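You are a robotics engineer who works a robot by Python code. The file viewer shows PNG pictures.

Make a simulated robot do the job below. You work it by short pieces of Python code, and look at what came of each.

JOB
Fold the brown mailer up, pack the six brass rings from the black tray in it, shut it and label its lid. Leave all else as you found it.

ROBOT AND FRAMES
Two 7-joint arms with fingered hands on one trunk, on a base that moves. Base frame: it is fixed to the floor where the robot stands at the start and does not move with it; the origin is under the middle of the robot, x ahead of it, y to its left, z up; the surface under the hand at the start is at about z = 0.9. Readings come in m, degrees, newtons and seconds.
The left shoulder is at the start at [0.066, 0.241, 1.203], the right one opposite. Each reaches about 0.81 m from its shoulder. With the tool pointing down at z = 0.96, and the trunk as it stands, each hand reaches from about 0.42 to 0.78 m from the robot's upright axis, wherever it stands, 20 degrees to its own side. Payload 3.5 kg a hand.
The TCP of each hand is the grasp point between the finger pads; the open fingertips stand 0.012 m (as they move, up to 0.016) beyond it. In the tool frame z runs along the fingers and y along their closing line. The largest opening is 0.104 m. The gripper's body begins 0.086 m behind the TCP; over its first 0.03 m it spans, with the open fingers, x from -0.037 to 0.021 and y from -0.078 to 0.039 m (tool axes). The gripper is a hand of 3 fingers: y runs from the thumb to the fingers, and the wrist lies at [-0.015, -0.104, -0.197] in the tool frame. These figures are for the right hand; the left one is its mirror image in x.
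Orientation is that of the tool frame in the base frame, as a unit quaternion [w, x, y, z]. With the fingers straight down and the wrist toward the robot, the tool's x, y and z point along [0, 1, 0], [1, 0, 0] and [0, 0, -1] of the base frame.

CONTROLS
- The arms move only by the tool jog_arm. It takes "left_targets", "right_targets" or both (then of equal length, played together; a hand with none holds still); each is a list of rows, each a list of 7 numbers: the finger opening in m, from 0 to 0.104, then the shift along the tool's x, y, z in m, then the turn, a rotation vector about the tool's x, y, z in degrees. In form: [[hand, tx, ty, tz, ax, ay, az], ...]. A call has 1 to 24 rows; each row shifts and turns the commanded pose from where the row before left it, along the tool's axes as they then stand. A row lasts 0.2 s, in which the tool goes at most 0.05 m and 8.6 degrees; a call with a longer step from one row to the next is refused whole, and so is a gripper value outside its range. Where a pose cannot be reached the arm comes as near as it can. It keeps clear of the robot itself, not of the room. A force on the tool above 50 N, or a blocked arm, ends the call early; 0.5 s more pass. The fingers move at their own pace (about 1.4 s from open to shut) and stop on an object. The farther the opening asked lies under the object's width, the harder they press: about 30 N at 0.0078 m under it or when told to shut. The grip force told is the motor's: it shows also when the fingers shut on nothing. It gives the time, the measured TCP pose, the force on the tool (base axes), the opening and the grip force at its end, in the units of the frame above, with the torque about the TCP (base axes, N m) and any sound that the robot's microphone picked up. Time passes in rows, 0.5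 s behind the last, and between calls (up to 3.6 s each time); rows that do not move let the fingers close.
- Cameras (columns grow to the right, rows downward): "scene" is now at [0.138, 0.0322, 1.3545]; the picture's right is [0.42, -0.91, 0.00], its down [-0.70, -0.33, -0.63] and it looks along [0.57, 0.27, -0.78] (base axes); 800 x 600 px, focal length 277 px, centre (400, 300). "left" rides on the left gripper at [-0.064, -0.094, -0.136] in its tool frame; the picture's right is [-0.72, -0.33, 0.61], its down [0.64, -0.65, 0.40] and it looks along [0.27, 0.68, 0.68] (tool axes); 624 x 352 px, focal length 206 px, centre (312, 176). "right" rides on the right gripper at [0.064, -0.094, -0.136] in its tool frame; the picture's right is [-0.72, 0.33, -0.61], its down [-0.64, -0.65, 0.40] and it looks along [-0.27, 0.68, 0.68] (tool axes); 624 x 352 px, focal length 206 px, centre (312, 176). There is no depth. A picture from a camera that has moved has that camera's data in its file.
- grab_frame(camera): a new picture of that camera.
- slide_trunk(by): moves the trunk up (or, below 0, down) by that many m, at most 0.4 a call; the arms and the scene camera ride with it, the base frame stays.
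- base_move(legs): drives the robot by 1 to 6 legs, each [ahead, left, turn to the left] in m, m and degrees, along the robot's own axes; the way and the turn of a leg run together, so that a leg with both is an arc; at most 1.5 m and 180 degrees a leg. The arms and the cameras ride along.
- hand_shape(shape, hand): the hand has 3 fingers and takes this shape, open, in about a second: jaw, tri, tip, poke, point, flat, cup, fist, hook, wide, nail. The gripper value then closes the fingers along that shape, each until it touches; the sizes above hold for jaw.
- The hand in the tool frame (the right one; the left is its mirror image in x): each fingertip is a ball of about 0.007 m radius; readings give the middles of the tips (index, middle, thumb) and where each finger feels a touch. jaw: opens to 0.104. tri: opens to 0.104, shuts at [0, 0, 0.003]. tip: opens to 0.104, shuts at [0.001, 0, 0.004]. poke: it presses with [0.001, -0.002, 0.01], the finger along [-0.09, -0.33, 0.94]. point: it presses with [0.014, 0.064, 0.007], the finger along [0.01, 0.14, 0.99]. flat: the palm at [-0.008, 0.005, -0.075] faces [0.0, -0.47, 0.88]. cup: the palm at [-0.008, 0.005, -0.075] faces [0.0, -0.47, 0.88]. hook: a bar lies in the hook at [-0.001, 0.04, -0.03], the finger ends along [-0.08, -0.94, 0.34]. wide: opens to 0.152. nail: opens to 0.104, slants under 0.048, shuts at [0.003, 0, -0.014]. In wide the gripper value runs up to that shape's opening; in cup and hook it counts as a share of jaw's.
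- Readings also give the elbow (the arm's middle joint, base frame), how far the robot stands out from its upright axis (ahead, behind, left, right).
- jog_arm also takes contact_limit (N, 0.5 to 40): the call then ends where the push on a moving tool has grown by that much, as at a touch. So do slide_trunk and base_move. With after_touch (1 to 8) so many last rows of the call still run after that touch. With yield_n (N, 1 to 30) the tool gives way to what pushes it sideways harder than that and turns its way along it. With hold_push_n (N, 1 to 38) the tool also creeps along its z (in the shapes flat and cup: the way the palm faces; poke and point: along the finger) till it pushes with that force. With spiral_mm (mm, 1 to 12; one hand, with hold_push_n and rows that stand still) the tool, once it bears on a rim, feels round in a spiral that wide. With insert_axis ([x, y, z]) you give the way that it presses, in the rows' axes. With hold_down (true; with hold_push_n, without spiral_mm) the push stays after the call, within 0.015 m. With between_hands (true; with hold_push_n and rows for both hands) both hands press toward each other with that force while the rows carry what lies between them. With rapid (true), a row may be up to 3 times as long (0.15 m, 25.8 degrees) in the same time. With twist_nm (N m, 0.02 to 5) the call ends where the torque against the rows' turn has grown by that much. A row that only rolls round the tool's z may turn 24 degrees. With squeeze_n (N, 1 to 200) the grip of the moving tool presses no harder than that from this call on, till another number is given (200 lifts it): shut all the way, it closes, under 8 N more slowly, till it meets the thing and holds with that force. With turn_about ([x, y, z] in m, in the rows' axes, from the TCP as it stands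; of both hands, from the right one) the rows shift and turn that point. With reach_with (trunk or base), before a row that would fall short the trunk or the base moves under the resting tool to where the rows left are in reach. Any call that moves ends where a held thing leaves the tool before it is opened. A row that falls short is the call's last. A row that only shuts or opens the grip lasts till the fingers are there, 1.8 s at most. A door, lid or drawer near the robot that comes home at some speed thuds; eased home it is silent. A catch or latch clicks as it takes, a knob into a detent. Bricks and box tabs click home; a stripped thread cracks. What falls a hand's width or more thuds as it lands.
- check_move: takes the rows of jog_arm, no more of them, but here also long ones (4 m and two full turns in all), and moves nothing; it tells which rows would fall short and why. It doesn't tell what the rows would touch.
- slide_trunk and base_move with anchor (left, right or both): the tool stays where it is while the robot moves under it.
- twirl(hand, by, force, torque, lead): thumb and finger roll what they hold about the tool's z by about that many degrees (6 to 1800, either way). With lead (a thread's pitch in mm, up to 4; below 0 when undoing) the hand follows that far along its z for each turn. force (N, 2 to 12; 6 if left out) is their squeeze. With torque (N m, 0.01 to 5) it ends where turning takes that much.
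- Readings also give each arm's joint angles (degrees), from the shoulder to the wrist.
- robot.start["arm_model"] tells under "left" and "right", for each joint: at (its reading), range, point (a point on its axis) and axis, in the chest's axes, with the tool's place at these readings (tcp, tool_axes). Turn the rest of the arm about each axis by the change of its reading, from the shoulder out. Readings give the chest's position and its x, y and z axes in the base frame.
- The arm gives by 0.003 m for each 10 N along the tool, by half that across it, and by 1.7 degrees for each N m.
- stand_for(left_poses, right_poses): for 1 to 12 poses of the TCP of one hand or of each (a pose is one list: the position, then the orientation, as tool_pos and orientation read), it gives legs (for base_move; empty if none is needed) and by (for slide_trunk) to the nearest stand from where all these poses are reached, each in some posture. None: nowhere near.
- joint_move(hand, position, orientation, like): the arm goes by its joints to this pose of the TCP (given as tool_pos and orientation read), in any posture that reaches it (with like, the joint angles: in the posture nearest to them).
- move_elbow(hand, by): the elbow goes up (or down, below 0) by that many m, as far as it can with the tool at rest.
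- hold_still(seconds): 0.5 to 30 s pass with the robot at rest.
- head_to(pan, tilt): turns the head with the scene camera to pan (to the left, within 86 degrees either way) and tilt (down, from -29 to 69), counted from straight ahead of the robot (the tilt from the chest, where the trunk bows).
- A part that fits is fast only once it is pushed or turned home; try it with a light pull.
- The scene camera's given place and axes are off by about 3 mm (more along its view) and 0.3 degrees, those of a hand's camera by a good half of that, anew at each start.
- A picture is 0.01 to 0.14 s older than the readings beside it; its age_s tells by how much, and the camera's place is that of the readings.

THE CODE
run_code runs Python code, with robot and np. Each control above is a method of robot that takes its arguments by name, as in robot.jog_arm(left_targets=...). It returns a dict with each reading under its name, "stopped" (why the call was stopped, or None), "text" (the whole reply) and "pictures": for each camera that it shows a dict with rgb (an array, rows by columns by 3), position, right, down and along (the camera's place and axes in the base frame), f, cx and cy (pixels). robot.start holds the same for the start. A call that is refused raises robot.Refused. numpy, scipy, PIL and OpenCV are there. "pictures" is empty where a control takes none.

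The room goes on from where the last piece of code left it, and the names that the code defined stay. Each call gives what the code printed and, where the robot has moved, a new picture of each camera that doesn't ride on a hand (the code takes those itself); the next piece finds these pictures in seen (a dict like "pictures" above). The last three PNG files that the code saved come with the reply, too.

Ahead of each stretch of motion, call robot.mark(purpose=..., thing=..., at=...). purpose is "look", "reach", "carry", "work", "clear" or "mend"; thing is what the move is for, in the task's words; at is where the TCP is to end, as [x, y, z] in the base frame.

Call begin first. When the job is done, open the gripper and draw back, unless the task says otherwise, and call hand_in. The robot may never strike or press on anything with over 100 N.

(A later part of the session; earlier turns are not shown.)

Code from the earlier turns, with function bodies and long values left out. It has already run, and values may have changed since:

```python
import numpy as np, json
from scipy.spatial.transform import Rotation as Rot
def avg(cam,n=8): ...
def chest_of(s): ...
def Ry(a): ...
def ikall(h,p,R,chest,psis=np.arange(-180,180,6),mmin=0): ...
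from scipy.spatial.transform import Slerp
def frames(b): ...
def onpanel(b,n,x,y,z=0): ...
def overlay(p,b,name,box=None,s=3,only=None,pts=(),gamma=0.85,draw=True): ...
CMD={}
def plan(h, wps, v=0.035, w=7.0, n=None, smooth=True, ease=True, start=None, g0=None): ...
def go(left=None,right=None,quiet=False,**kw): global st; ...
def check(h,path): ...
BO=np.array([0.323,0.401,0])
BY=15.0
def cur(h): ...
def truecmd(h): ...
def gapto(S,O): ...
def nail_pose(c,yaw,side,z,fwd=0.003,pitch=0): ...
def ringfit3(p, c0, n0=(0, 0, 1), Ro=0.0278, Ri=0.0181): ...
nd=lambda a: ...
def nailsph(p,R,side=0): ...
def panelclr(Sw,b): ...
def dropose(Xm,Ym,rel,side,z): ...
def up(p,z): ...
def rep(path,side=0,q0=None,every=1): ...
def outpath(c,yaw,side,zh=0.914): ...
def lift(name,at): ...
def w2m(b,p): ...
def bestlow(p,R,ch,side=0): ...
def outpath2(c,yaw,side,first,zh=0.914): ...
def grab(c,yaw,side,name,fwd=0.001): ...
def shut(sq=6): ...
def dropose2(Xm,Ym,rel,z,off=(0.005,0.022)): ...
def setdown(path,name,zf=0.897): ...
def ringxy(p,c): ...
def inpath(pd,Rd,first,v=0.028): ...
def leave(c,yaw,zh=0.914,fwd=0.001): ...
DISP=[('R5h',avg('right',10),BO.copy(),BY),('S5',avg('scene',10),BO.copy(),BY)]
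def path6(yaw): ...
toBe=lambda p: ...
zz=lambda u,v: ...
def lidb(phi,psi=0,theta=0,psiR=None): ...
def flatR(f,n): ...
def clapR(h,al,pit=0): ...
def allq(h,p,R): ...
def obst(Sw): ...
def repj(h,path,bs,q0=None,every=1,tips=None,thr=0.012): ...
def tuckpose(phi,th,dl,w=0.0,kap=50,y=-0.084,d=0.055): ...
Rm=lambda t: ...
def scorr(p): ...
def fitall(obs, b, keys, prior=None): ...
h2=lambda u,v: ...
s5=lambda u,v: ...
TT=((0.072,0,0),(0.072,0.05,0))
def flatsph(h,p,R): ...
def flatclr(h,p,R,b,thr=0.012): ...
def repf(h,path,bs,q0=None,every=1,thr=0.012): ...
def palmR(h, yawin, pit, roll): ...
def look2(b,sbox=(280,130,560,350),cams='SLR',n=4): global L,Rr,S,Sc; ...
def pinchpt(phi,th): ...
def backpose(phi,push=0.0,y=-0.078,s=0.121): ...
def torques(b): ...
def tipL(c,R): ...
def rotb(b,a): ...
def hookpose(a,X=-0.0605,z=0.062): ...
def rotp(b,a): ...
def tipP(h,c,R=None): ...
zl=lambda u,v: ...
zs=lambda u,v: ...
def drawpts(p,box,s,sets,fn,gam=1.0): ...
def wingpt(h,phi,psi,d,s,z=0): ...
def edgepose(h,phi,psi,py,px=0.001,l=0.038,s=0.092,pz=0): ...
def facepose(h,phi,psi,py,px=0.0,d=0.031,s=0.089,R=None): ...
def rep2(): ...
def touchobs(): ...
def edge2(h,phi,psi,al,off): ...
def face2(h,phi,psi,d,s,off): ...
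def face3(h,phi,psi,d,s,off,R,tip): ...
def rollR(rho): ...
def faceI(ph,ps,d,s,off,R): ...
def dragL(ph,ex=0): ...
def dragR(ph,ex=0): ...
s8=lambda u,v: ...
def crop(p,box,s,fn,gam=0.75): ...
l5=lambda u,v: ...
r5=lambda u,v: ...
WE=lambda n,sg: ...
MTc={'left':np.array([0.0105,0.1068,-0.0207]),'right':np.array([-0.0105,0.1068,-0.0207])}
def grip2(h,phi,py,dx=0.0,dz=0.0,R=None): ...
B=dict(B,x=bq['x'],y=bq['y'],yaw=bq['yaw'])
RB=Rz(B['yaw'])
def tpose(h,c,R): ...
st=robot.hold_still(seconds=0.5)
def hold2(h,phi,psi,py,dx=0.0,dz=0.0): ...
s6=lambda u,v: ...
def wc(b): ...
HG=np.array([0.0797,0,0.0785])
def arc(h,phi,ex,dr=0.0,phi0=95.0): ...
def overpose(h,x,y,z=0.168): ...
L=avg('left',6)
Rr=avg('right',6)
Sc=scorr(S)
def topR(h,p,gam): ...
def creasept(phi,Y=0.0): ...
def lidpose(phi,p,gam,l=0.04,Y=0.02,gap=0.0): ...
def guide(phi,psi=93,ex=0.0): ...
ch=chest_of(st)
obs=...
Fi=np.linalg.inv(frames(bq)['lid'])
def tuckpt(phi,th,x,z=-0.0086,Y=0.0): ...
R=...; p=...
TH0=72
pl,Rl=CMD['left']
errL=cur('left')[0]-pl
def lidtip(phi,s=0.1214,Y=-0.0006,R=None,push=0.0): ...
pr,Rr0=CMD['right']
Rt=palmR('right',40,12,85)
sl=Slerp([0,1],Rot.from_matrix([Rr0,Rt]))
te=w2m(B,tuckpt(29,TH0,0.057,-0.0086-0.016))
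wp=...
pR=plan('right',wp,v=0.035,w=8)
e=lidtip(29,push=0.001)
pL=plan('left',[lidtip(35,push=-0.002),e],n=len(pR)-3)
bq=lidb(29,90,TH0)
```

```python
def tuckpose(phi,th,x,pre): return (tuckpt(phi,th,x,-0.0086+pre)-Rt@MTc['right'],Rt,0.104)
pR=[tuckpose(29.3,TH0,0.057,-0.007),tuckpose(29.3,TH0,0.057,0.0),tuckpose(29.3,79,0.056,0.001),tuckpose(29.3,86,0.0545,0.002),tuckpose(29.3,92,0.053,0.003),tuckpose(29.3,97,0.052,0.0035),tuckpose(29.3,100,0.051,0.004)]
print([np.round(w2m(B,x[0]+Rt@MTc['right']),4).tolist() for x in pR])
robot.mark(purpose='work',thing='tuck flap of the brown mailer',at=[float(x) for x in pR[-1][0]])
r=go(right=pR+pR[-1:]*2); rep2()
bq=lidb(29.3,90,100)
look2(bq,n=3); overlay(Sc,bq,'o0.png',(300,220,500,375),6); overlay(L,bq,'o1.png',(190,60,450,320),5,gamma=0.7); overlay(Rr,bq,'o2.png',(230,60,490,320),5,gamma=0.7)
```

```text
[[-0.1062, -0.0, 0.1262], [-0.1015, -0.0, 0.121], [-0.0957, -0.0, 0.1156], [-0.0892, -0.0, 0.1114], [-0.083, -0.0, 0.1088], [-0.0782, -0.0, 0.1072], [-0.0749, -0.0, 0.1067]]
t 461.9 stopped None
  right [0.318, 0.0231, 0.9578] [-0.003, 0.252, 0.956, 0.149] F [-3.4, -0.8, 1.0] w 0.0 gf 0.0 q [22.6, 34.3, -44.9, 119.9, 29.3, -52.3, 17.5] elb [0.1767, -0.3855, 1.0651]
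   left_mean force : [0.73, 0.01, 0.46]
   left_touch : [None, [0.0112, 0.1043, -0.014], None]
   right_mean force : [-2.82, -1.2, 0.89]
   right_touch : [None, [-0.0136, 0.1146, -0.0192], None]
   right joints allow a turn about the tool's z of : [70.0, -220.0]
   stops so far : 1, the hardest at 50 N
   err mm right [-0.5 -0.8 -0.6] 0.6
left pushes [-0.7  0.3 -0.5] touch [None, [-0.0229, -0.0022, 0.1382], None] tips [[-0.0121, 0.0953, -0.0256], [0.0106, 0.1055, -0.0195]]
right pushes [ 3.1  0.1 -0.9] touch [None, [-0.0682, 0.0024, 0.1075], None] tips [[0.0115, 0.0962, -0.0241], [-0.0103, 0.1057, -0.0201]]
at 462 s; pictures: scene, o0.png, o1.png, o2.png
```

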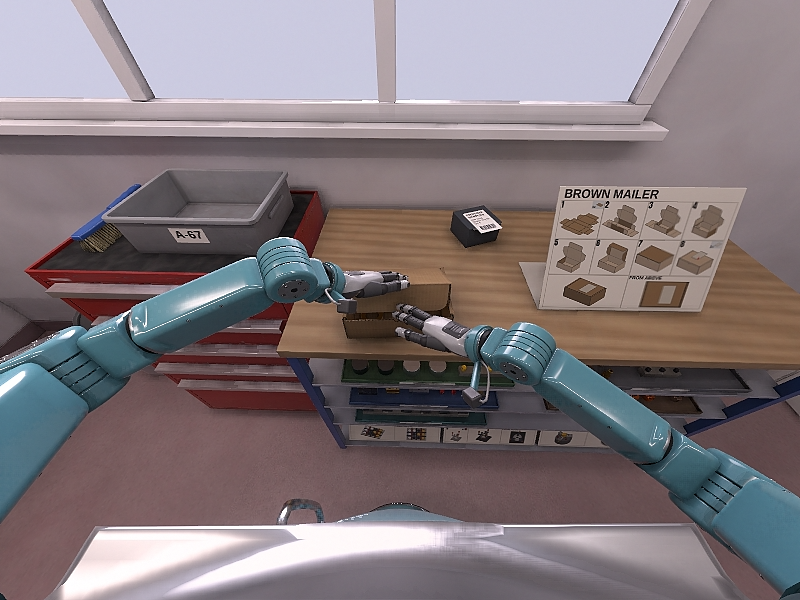

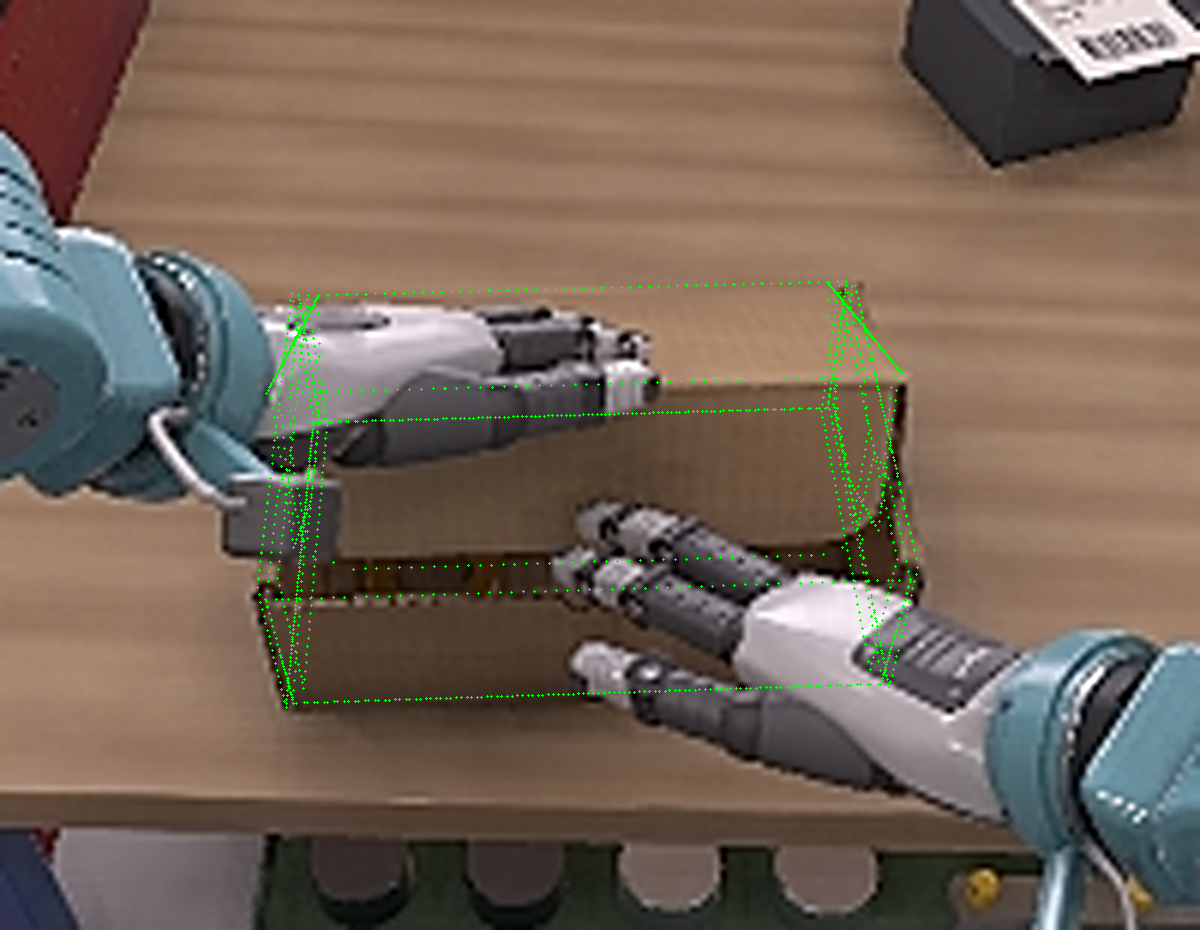

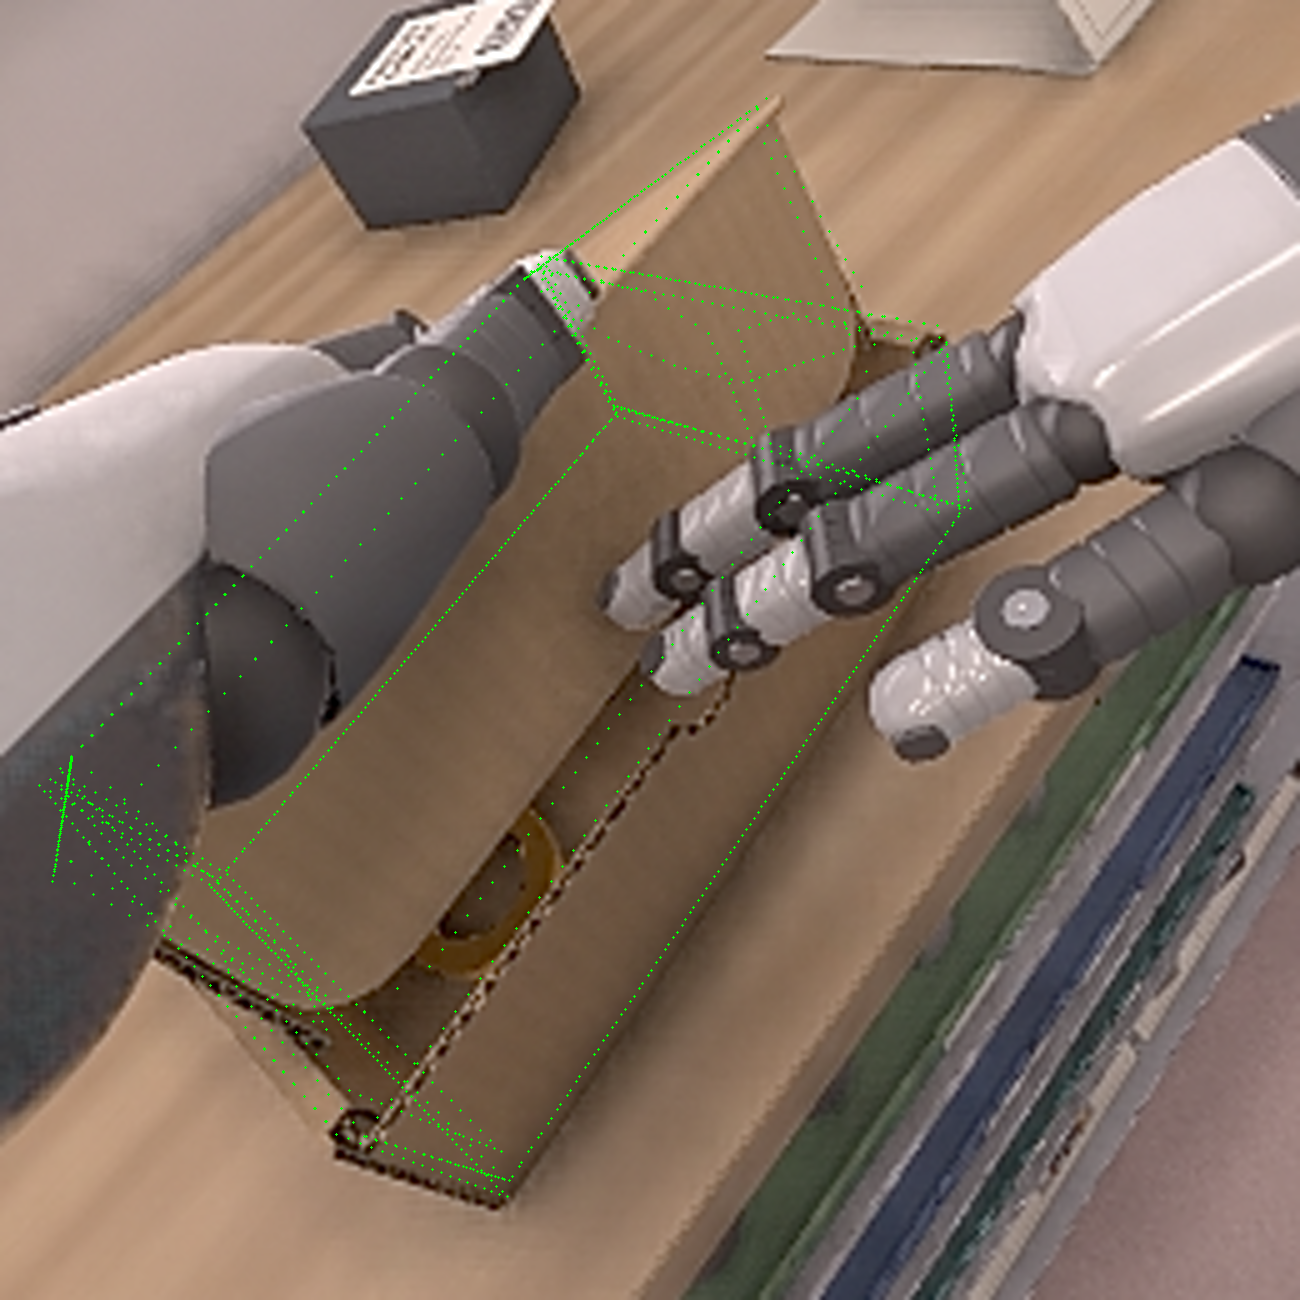

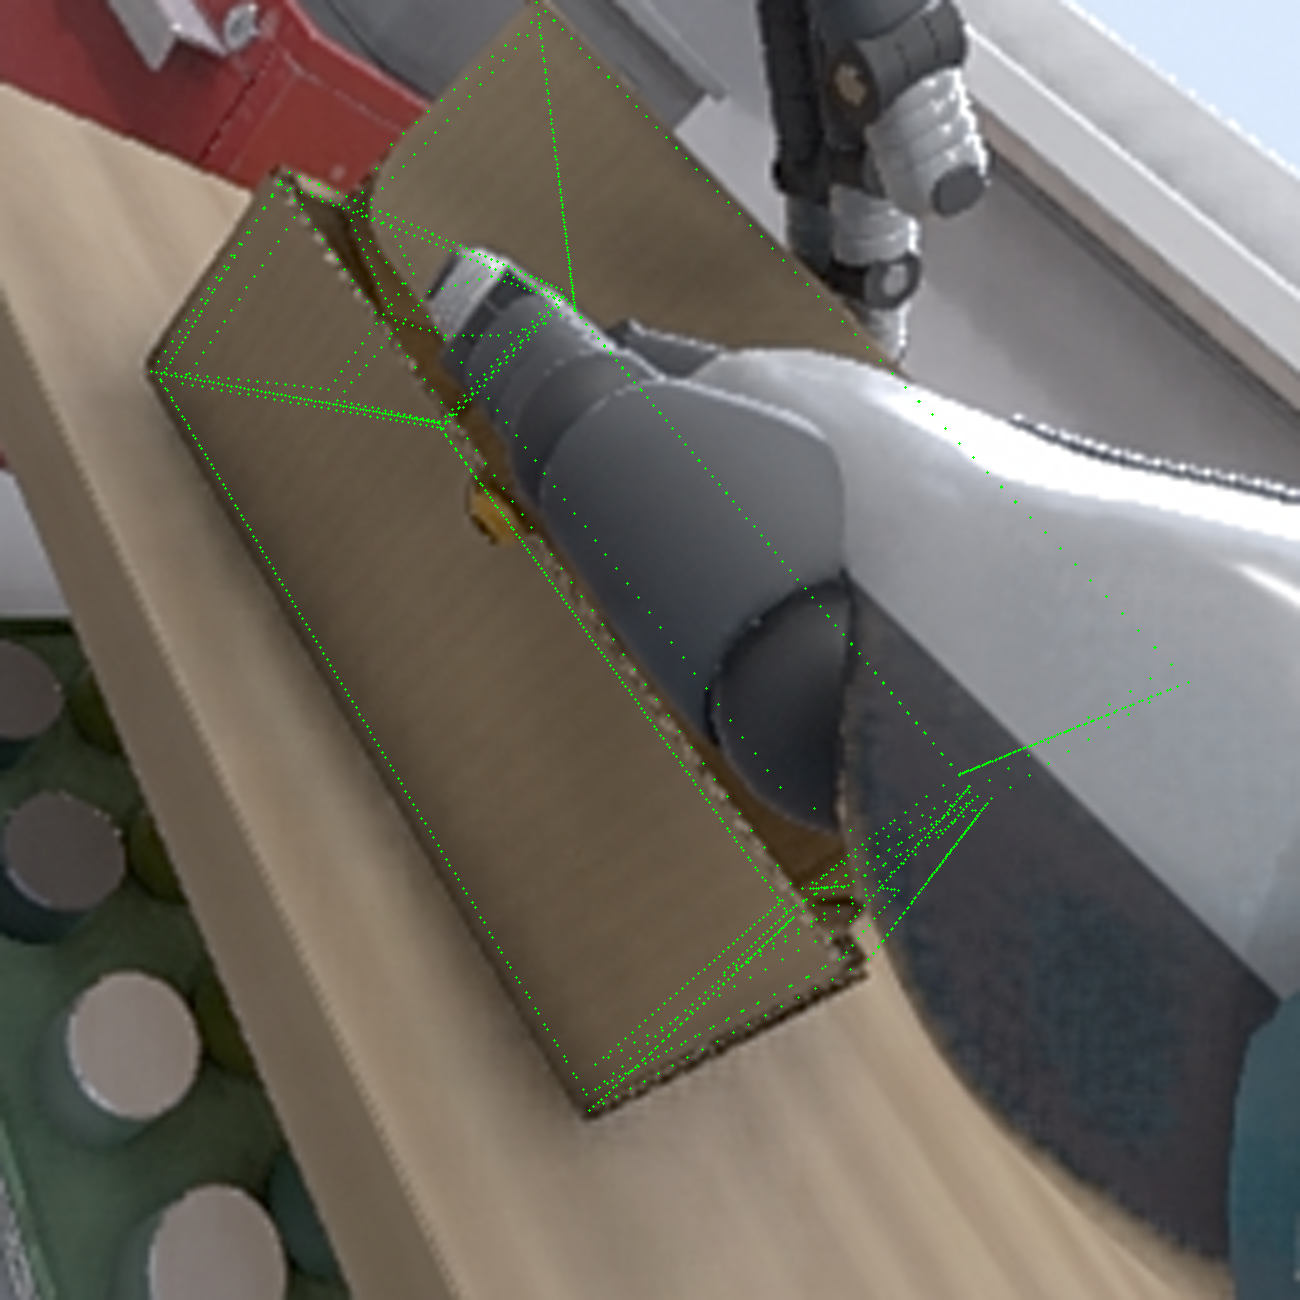

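```python
c0=w2m(B,CMD['right'][0]+Rt@MTc['right'])
def follow(phi): return tpose('right',HG+Ry(-(29.3-phi))@(c0-HG)+[0,0,0.0003*(29.3-phi)],Rt)
phs=[28,25.5,23,21,19,16,12,8,5,3.5]
pL=[lidtip(ph,push=0.001) for ph in phs]
f3=w2m(B,follow(23)[0]+Rt@MTc['right']); print(np.round(f3,4))
pR=[follow(ph) for ph in phs[:3]]+[tpose('right',f3+d,Rt) for d in [(-0.004,0,-0.002),(-0.010,-0.002,-0.001),(-0.019,-0.008,0.003),(-0.028,-0.02,0.008),(-0.034,-0.034,0.013),(-0.036,-0.043,0.016),(-0.036,-0.046,0.017)]]
repf('right',pR,[lidb(ph,90,103 if i<3 else 98) for i,ph in enumerate(phs)],thr=0.01); check('right',pR)
print([round(gapto(flatsph('right',a[0],a[1])[0],flatsph('left',b_[0],b_[1])[0]),3) for a,b_ in zip(pR,pL)])
robot.mark(purpose='work',thing='lid of the brown mailer',at=[float(x) for x in lidtip(0)[0]])
r=go(left=pL[:3],right=pR[:3]); rep2()
Ft=np.linalg.norm(r['left_wrist_force']); print(Ft)
bq=lidb(23,90,103)
look2(bq,n=2); overlay(Sc,bq,'o0.png',(300,220,500,375),6); overlay(L,None,'o1.png',(190,60,450,320),5,gamma=0.7); overlay(Rr,None,'o2.png',(230,60,490,320),5,gamma=0.7)
```

```text
[-0.0771 -0.      0.0915]
0 [-0.079 -0.002  0.096] [23, 34, -46, 119, 29, -52, 19] 24 ['fing-tuck:0'] bench 0.217
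1 [-0.08  -0.002  0.09 ] [23, 34, -46, 119, 28, -51, 19] 25 ['fing-front:5', 'fing-tuck:1'] bench 0.212
2 [-0.08  -0.002  0.084] [22, 34, -46, 118, 28, -50, 18] 25 ['fing-front:-1', 'fing-tuck:1'] bench 0.207
3 [-0.084 -0.002  0.082] [21, 34, -46, 119, 27, -50, 19] 25 ['fing-front:-4', 'fing-tuck:1'] bench 0.208
4 [-0.09  -0.004  0.083] [20, 35, -46, 120, 27, -50, 19] 24 ['fing-front:0', 'fing-tuck:8'] bench 0.212
5 [-0.099 -0.01   0.087] [18, 36, -44, 122, 27, -51, 19] 21 ['fing-front:10'] bench 0.22
6 [-0.108 -0.022  0.092] [17, 40, -44, 125, 27, -51, 20] 18 [] bench 0.229
7 [-0.114 -0.036  0.097] [16, 43, -43, 127, 29, -49, 20] 16 [] bench 0.236
8 [-0.116 -0.045  0.1  ] [17, 46, -43, 128, 30, -48, 21] 15 [] bench 0.239
9 [-0.116 -0.048  0.101] [16, 46, -42, 128, 31, -48, 20] 15 [] bench 0.24
check right every row is in reach
right fingertips at the last pose, as now bent (base frame): [[0.336, 0.045, 1.011], [0.36, 0.044, 1.008], [0.289, 0.02, 1.024]]
[np.float64(0.049), np.float64(0.049), np.float64(0.049), np.float64(0.049), np.float64(0.049), np.float64(0.043), np.float64(0.036), np.float64(0.028), np.float64(0.024), np.float64(0.023)]
t 462.9 stopped None
  left [0.3167, 0.1176, 1.0167] [0.107, 0.749, 0.644, -0.113] F [0.9, 0.5, 0.5] w 0.0 gf 0.1 q [56.7, 35.6, -65.8, 111.7, 50.0, -61.4, 47.0] elb [0.0167, 0.3941, 1.1581]
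  right [0.3163, 0.023, 0.9421] [-0.006, 0.251, 0.956, 0.148] F [-2.8, 0.3, 0.4] w 0.0 gf 0.1 q [21.2, 34.1, -45.6, 118.0, 28.3, -49.9, 16.9] elb [0.1693, -0.3871, 1.061]
   left_touch : [None, [0.0108, 0.1031, -0.0115], None]
   right_touch : [None, [-0.0151, 0.1122, -0.017], None]
   left joints allow a turn about the tool's z of : [180.0, -140.0]
   right joints allow a turn about the tool's z of : [70.0, -220.0]
   stops so far : 1, the hardest at 50 N
   err mm left [0.6 1.2 2.1] 0.2
   err mm right [-0.2 -0.  -1. ] 0.5
left pushes [-1.  -0.1 -0.5] touch [None, [-0.0304, -0.0019, 0.1258], None] tips [[-0.0121, 0.0953, -0.0256], [0.0096, 0.1047, -0.0168]]
right pushes [ 2.5 -1.3 -0.4] touch [None, [-0.0702, 0.0011, 0.0885], None] tips [[0.0115, 0.0962, -0.0241], [-0.0113, 0.1047, -0.0182]]
1.1445523142259597
at 463 s; pictures: scene, o0.png, o1.png, o2.png
```

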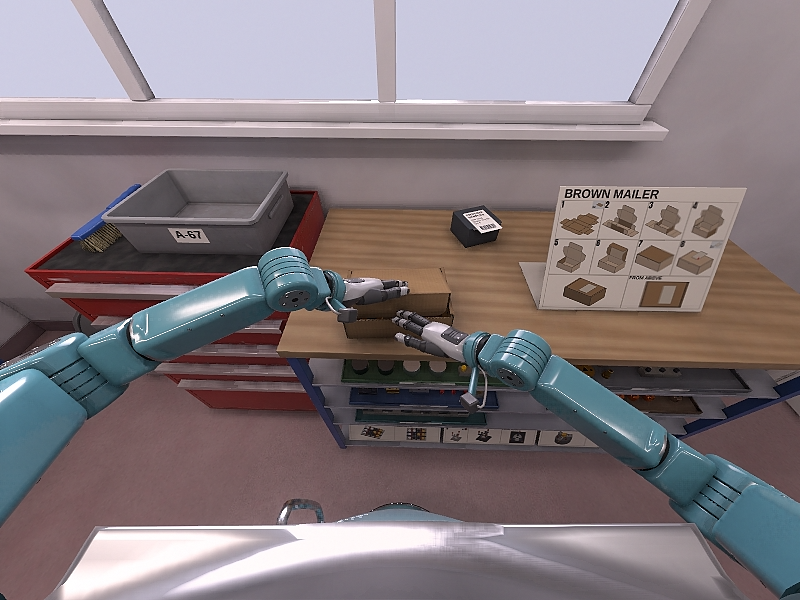

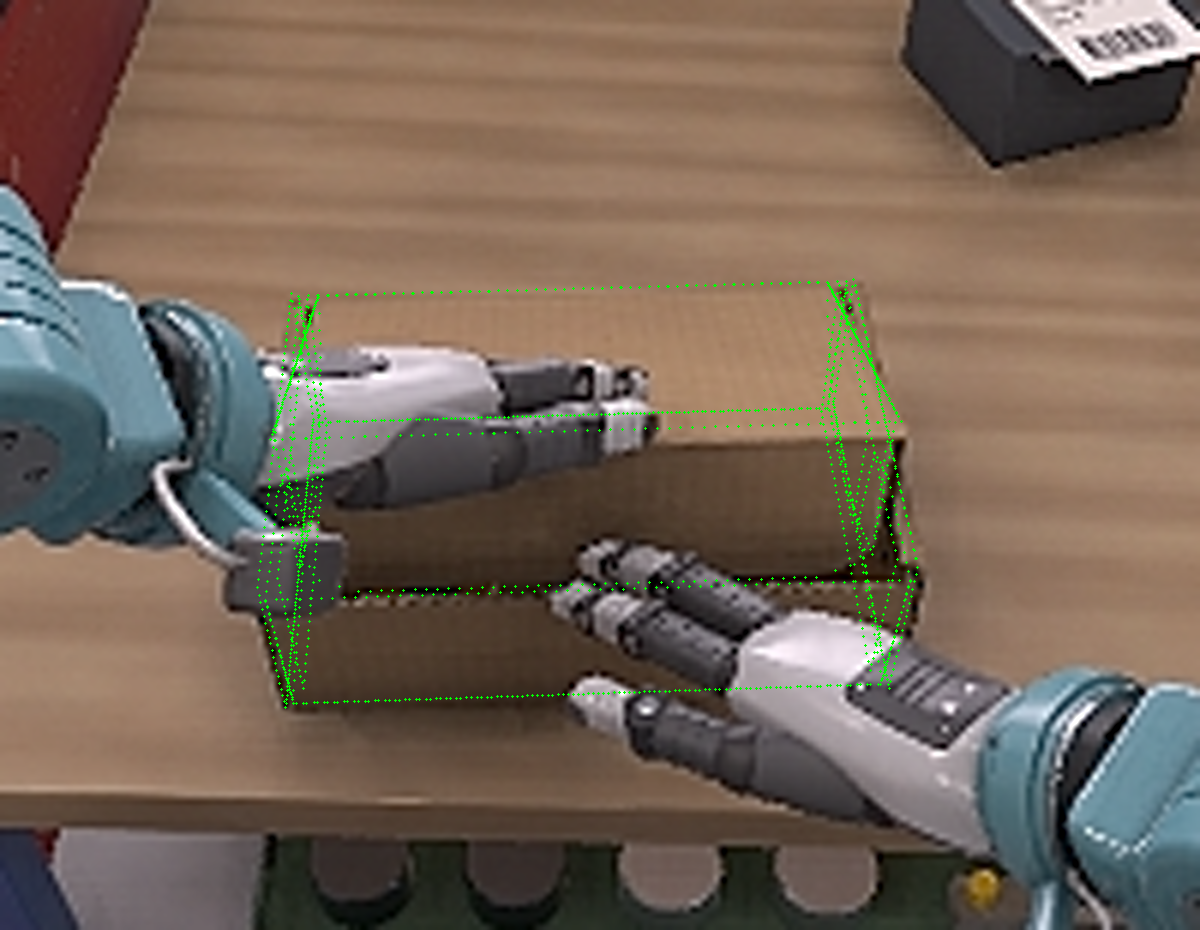

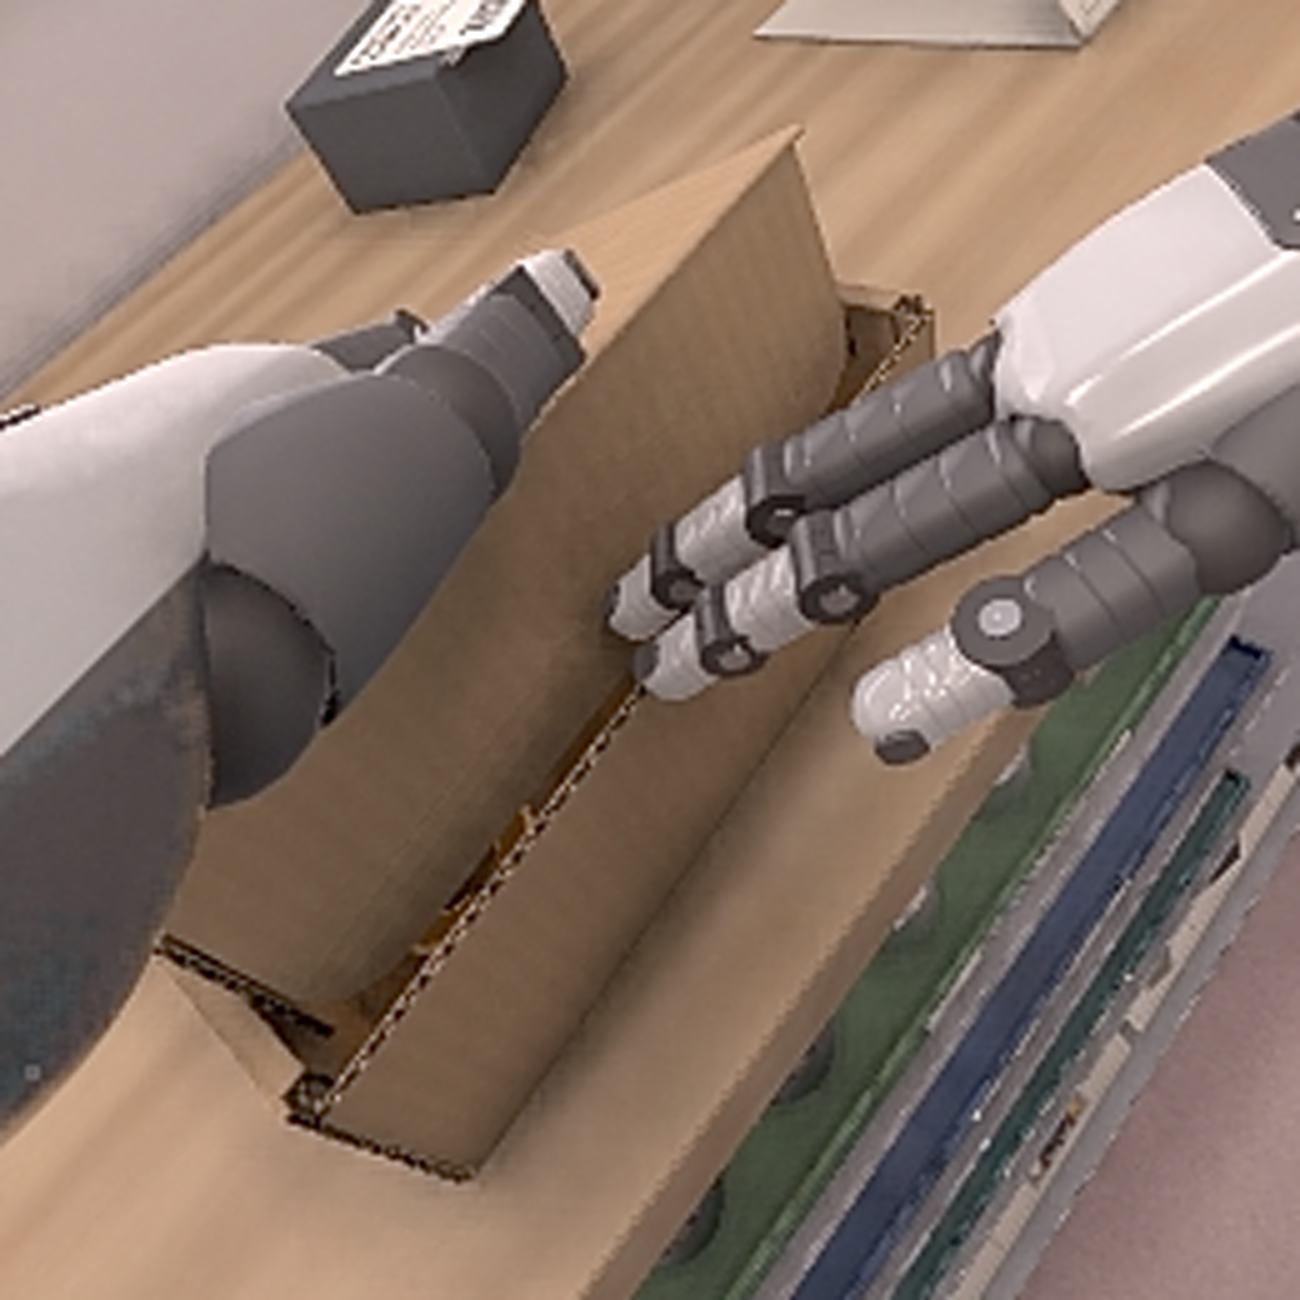

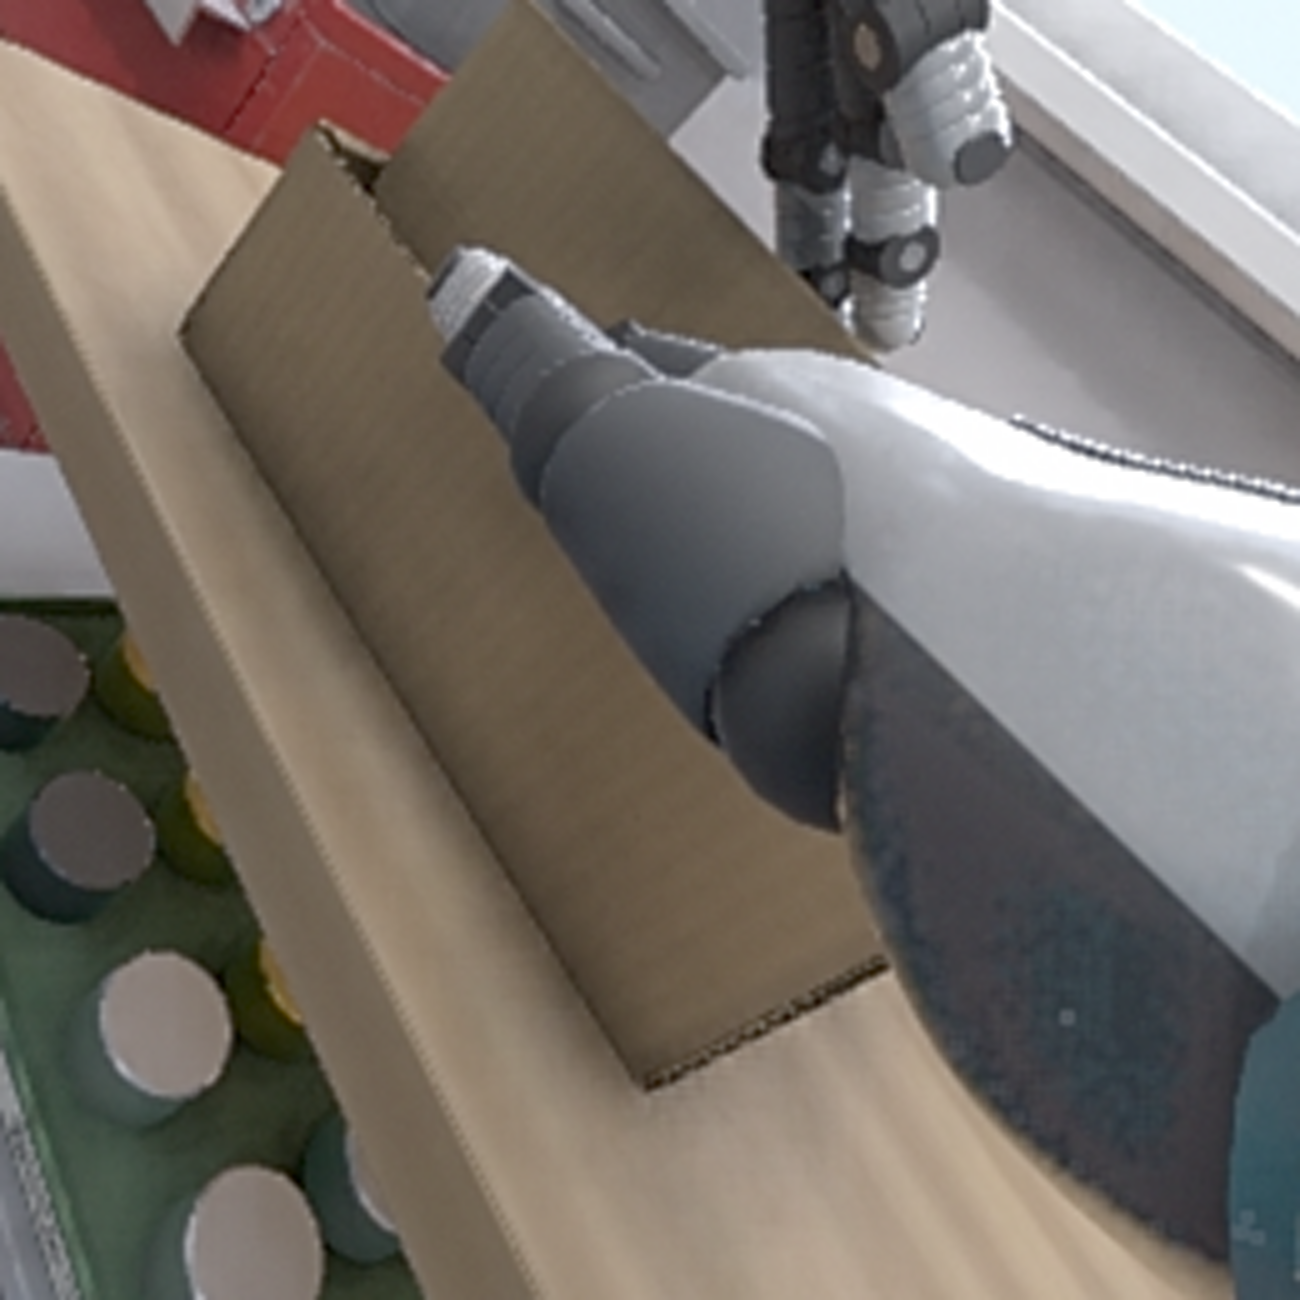

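```python
phs=[22,20,17,13,9,5,3.5]
pL=[lidtip(ph,push=0.001) for ph in phs]
pR=[tpose('right',f3+d,Rt) for d in [(-0.005,0,0.0),(-0.012,-0.002,0.001),(-0.021,-0.009,0.005),(-0.030,-0.022,0.010),(-0.035,-0.038,0.015),(-0.037,-0.050,0.019),(-0.037,-0.055,0.02)]]
robot.mark(purpose='work',thing='lid of the brown mailer',at=[float(x) for x in lidtip(0)[0]])
r=go(left=pL,right=pR); rep2()
if not r['stopped'] and np.linalg.norm(r['left_wrist_force'])<8:
    r=go(left=[lidtip(ph,push=0.001) for ph in (1.5,0,-1.5,-3,-4.5,-6)],contact_limit=6); rep2()
    print(truecmd('left'))
bq=lidb(0,90,88)
look2(bq,n=2); overlay(Sc,bq,'o0.png',(300,220,500,375),6); overlay(L,None,'o1.png',(190,60,450,320),5,gamma=0.7); overlay(Rr,None,'o2.png',(230,40,490,300),5,gamma=0.7)
```

```text
t 464.9 stopped None
  left [0.304, 0.113, 0.9754] [0.109, 0.748, 0.645, -0.112] F [0.9, -0.2, 2.1] w 0.0958 gf 0.2 q [51.5, 35.8, -67.6, 111.1, 44.3, -57.4, 47.4] elb [0.0037, 0.3893, 1.1387]
  right [0.3033, -0.0412, 0.9629] [-0.007, 0.256, 0.956, 0.146] F [0.5, -0.4, -0.5] w 0.0 gf 0.1 q [14.8, 47.3, -40.0, 128.8, 33.1, -47.4, 19.0] elb [0.1563, -0.4524, 1.0924]
   left_touch : [None, [0.0119, 0.1071, -0.0169], None]
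   left joints allow a turn about the tool's z of : [180.0, -140.0]
   right joints allow a turn about the tool's z of : [90.0, -280.0]
   stops so far : 1, the hardest at 50 N
   err mm left [-1.1  1.1  0.2] 0.4
   err mm right [ 0.7  0.6 -0.2] 0.2
left pushes [-0.8  0.5 -2.1] touch [None, [-0.0391, -0.0007, 0.0898], None] tips [[-0.0117, 0.0965, -0.0241], [0.0111, 0.1074, -0.022]]
right pushes [-0.3  0.6  0.5] touch [] tips [[0.0115, 0.0962, -0.0241], [-0.0121, 0.1061, -0.0188]]
t 466.7 stopped stopped in row 6 (left hand): the force on the tool changed by as much as was asked; the commanded pose now lies on the row's line, as far along as the tool got
  left [0.3042, 0.1119, 0.9631] [0.118, 0.75, 0.643, -0.103] F [0.0, 1.0, 4.4] w 0.0958 gf 0.0 q [49.3, 35.9, -67.8, 110.6, 41.4, -54.7, 47.3] elb [-0.0044, 0.3864, 1.1286]
   left_touch : [None, [0.0124, 0.1061, -0.0134], None]
   left joints allow a turn about the tool's z of : [180.0, -140.0]
   stops so far : 1, the hardest at 50 N
   stopped in row 6 (left hand) : the force on the tool changed by as much as was asked; the commanded pose now lies on the row's line, as far along as the tool got
   err mm left [0. 0. 0.] 0.0
left pushes [-0.4 -0.9 -4.4] touch [None, [-0.0407, -0.0019, 0.0768], None] tips [[-0.0117, 0.0965, -0.0241], [0.011, 0.1059, -0.0194]]
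right pushes [ 0.7 -0.2  0.6] touch [] tips [[0.0115, 0.0962, -0.0241], [-0.0121, 0.1061, -0.0188]]
[ 0.00061562 -0.00127758 -0.00343727]
at 467 s; pictures: scene, o0.png, o1.png, o2.png
```

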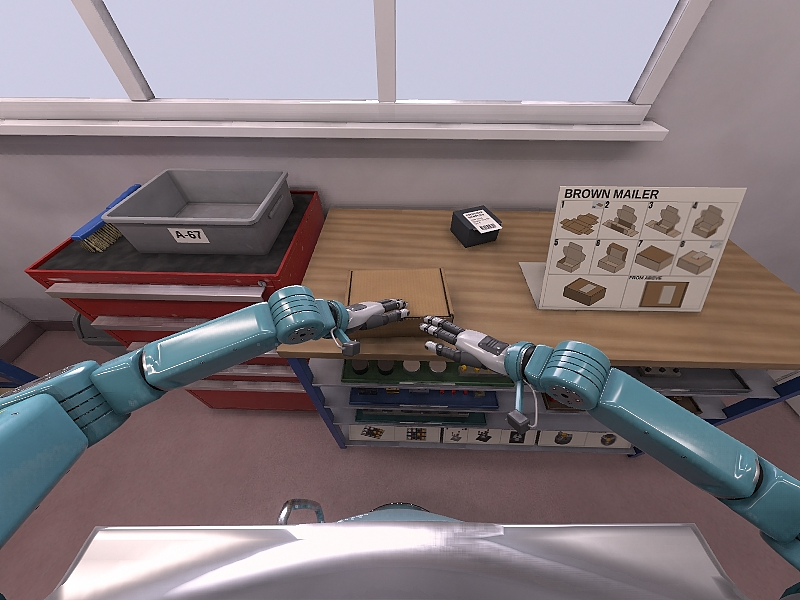

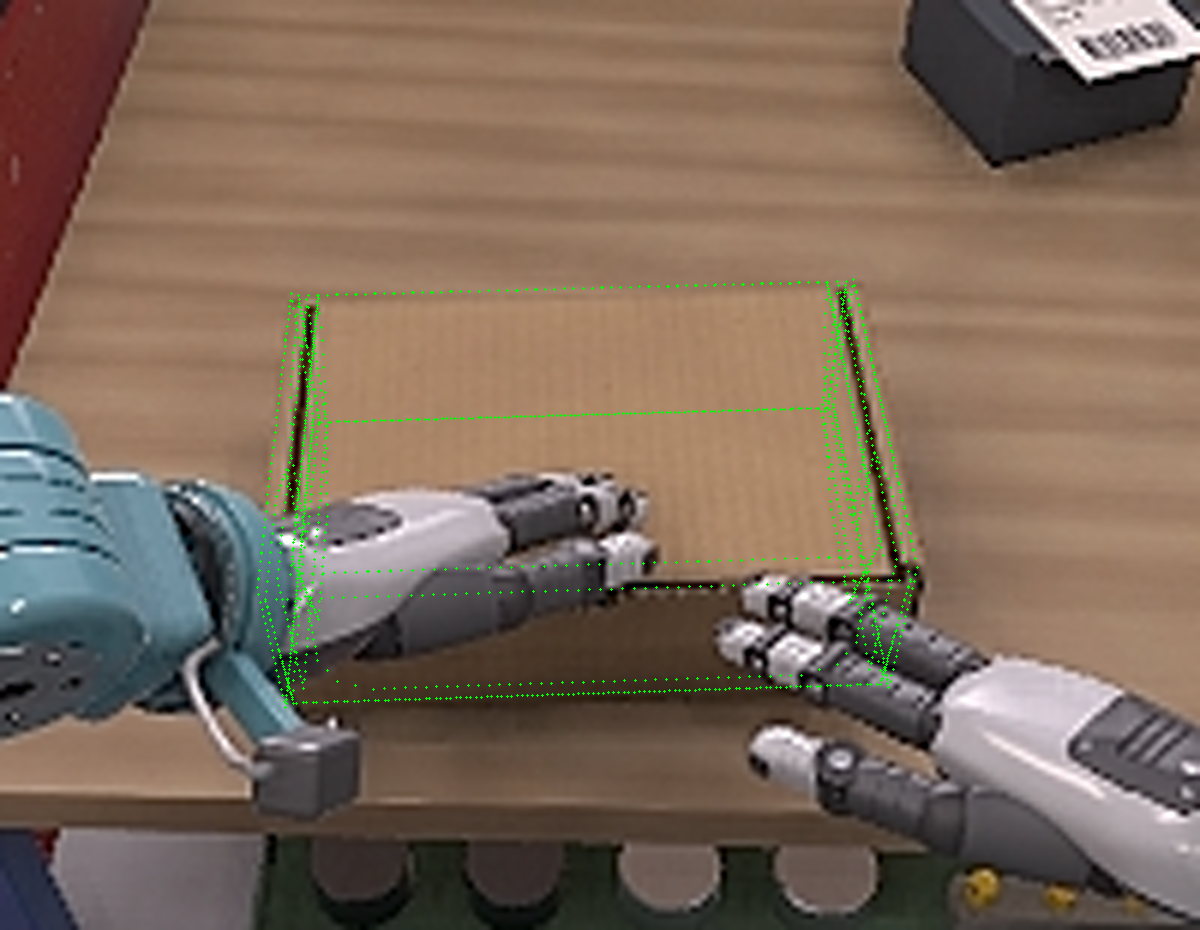

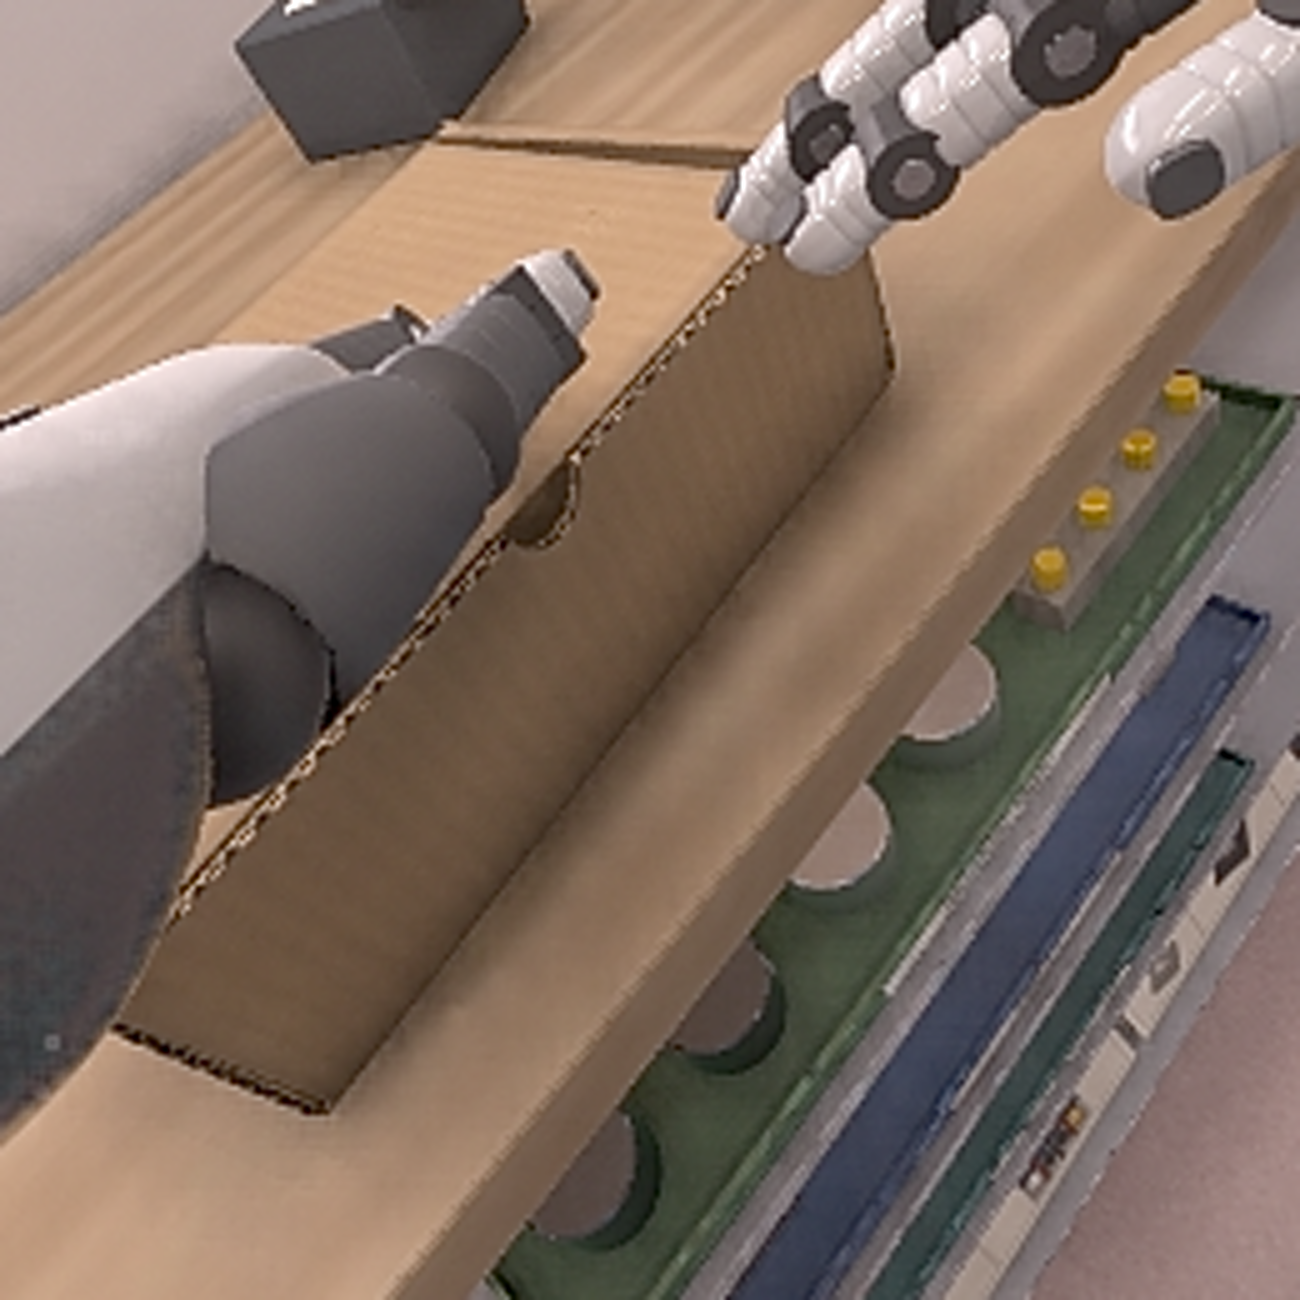

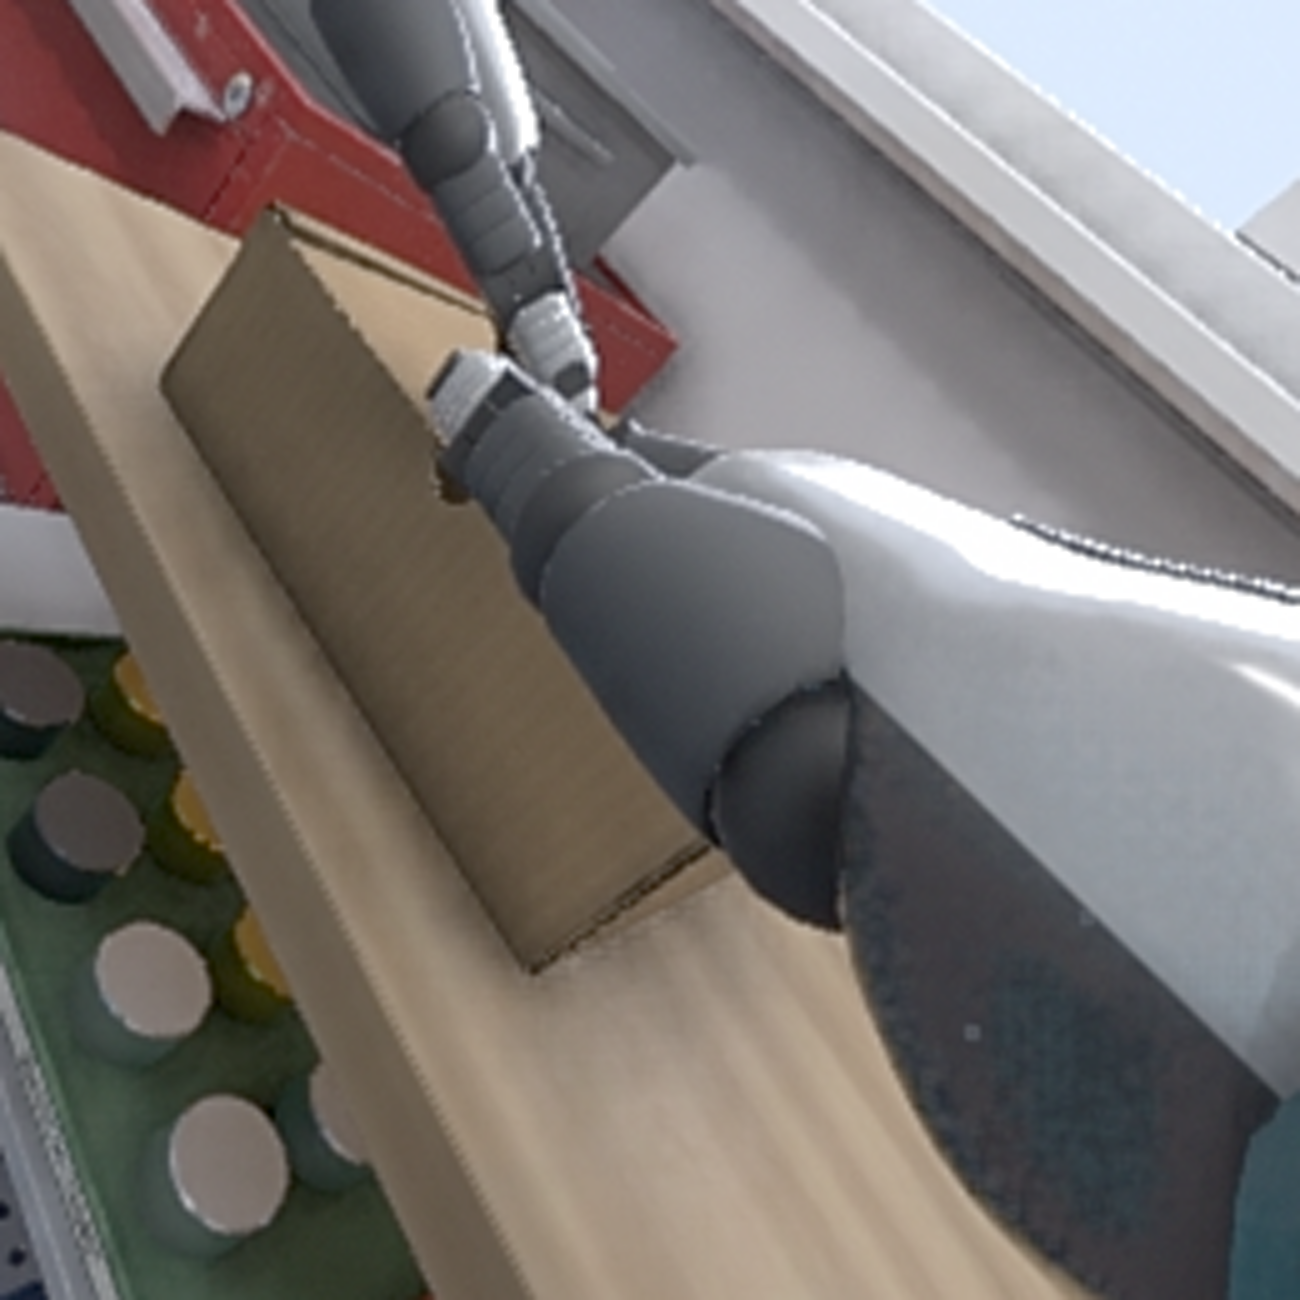

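```python
p0,R0=CMD['left']
robot.mark(purpose='clear',thing='lid of the brown mailer',at=[float(x) for x in p0+RB@np.array([0,0.01,0.05])])
r=go(left=[(p0+RB@np.array([0,dy_,dz]),R0,0.104) for dy_,dz in ((0,0.002),(0,0.004),(0,0.007),(0,0.011),(0,0.017),(0.002,0.027),(0.006,0.04),(0.01,0.05))]); rep2()
st=robot.hold_still(seconds=1.0); print(st.get('heard'))
bq=lidb(0,90,88)
look2(bq,n=4); overlay(Sc,bq,'o0.png',(300,220,500,375),6); overlay(L,None,'o1.png',(190,60,450,320),5,gamma=0.7); overlay(Rr,None,'o2.png',(230,40,490,300),5,gamma=0.7)
```

```text
t 469.4 stopped None
  left [0.3015, 0.1208, 1.0115] [0.106, 0.749, 0.644, -0.113] F [-0.6, -0.7, 0.4] w 0.0958 gf 0.0 q [54.6, 37.4, -65.0, 114.8, 48.8, -62.0, 47.5] elb [0.0039, 0.3969, 1.1529]
   left joints allow a turn about the tool's z of : [190.0, -130.0]
   stops so far : 1, the hardest at 50 N
   err mm left [0.4 0.9 1.8] 1.8
left pushes [ 0.8  0.4 -0.4] touch [] tips [[-0.0117, 0.0965, -0.0241], [0.0115, 0.1063, -0.0188]]
right pushes [ 0.4 -0.5  0.4] touch [] tips [[0.0115, 0.0962, -0.0241], [-0.0121, 0.1061, -0.0188]]
None
at 470 s; pictures: scene, o0.png, o1.png, o2.png
```

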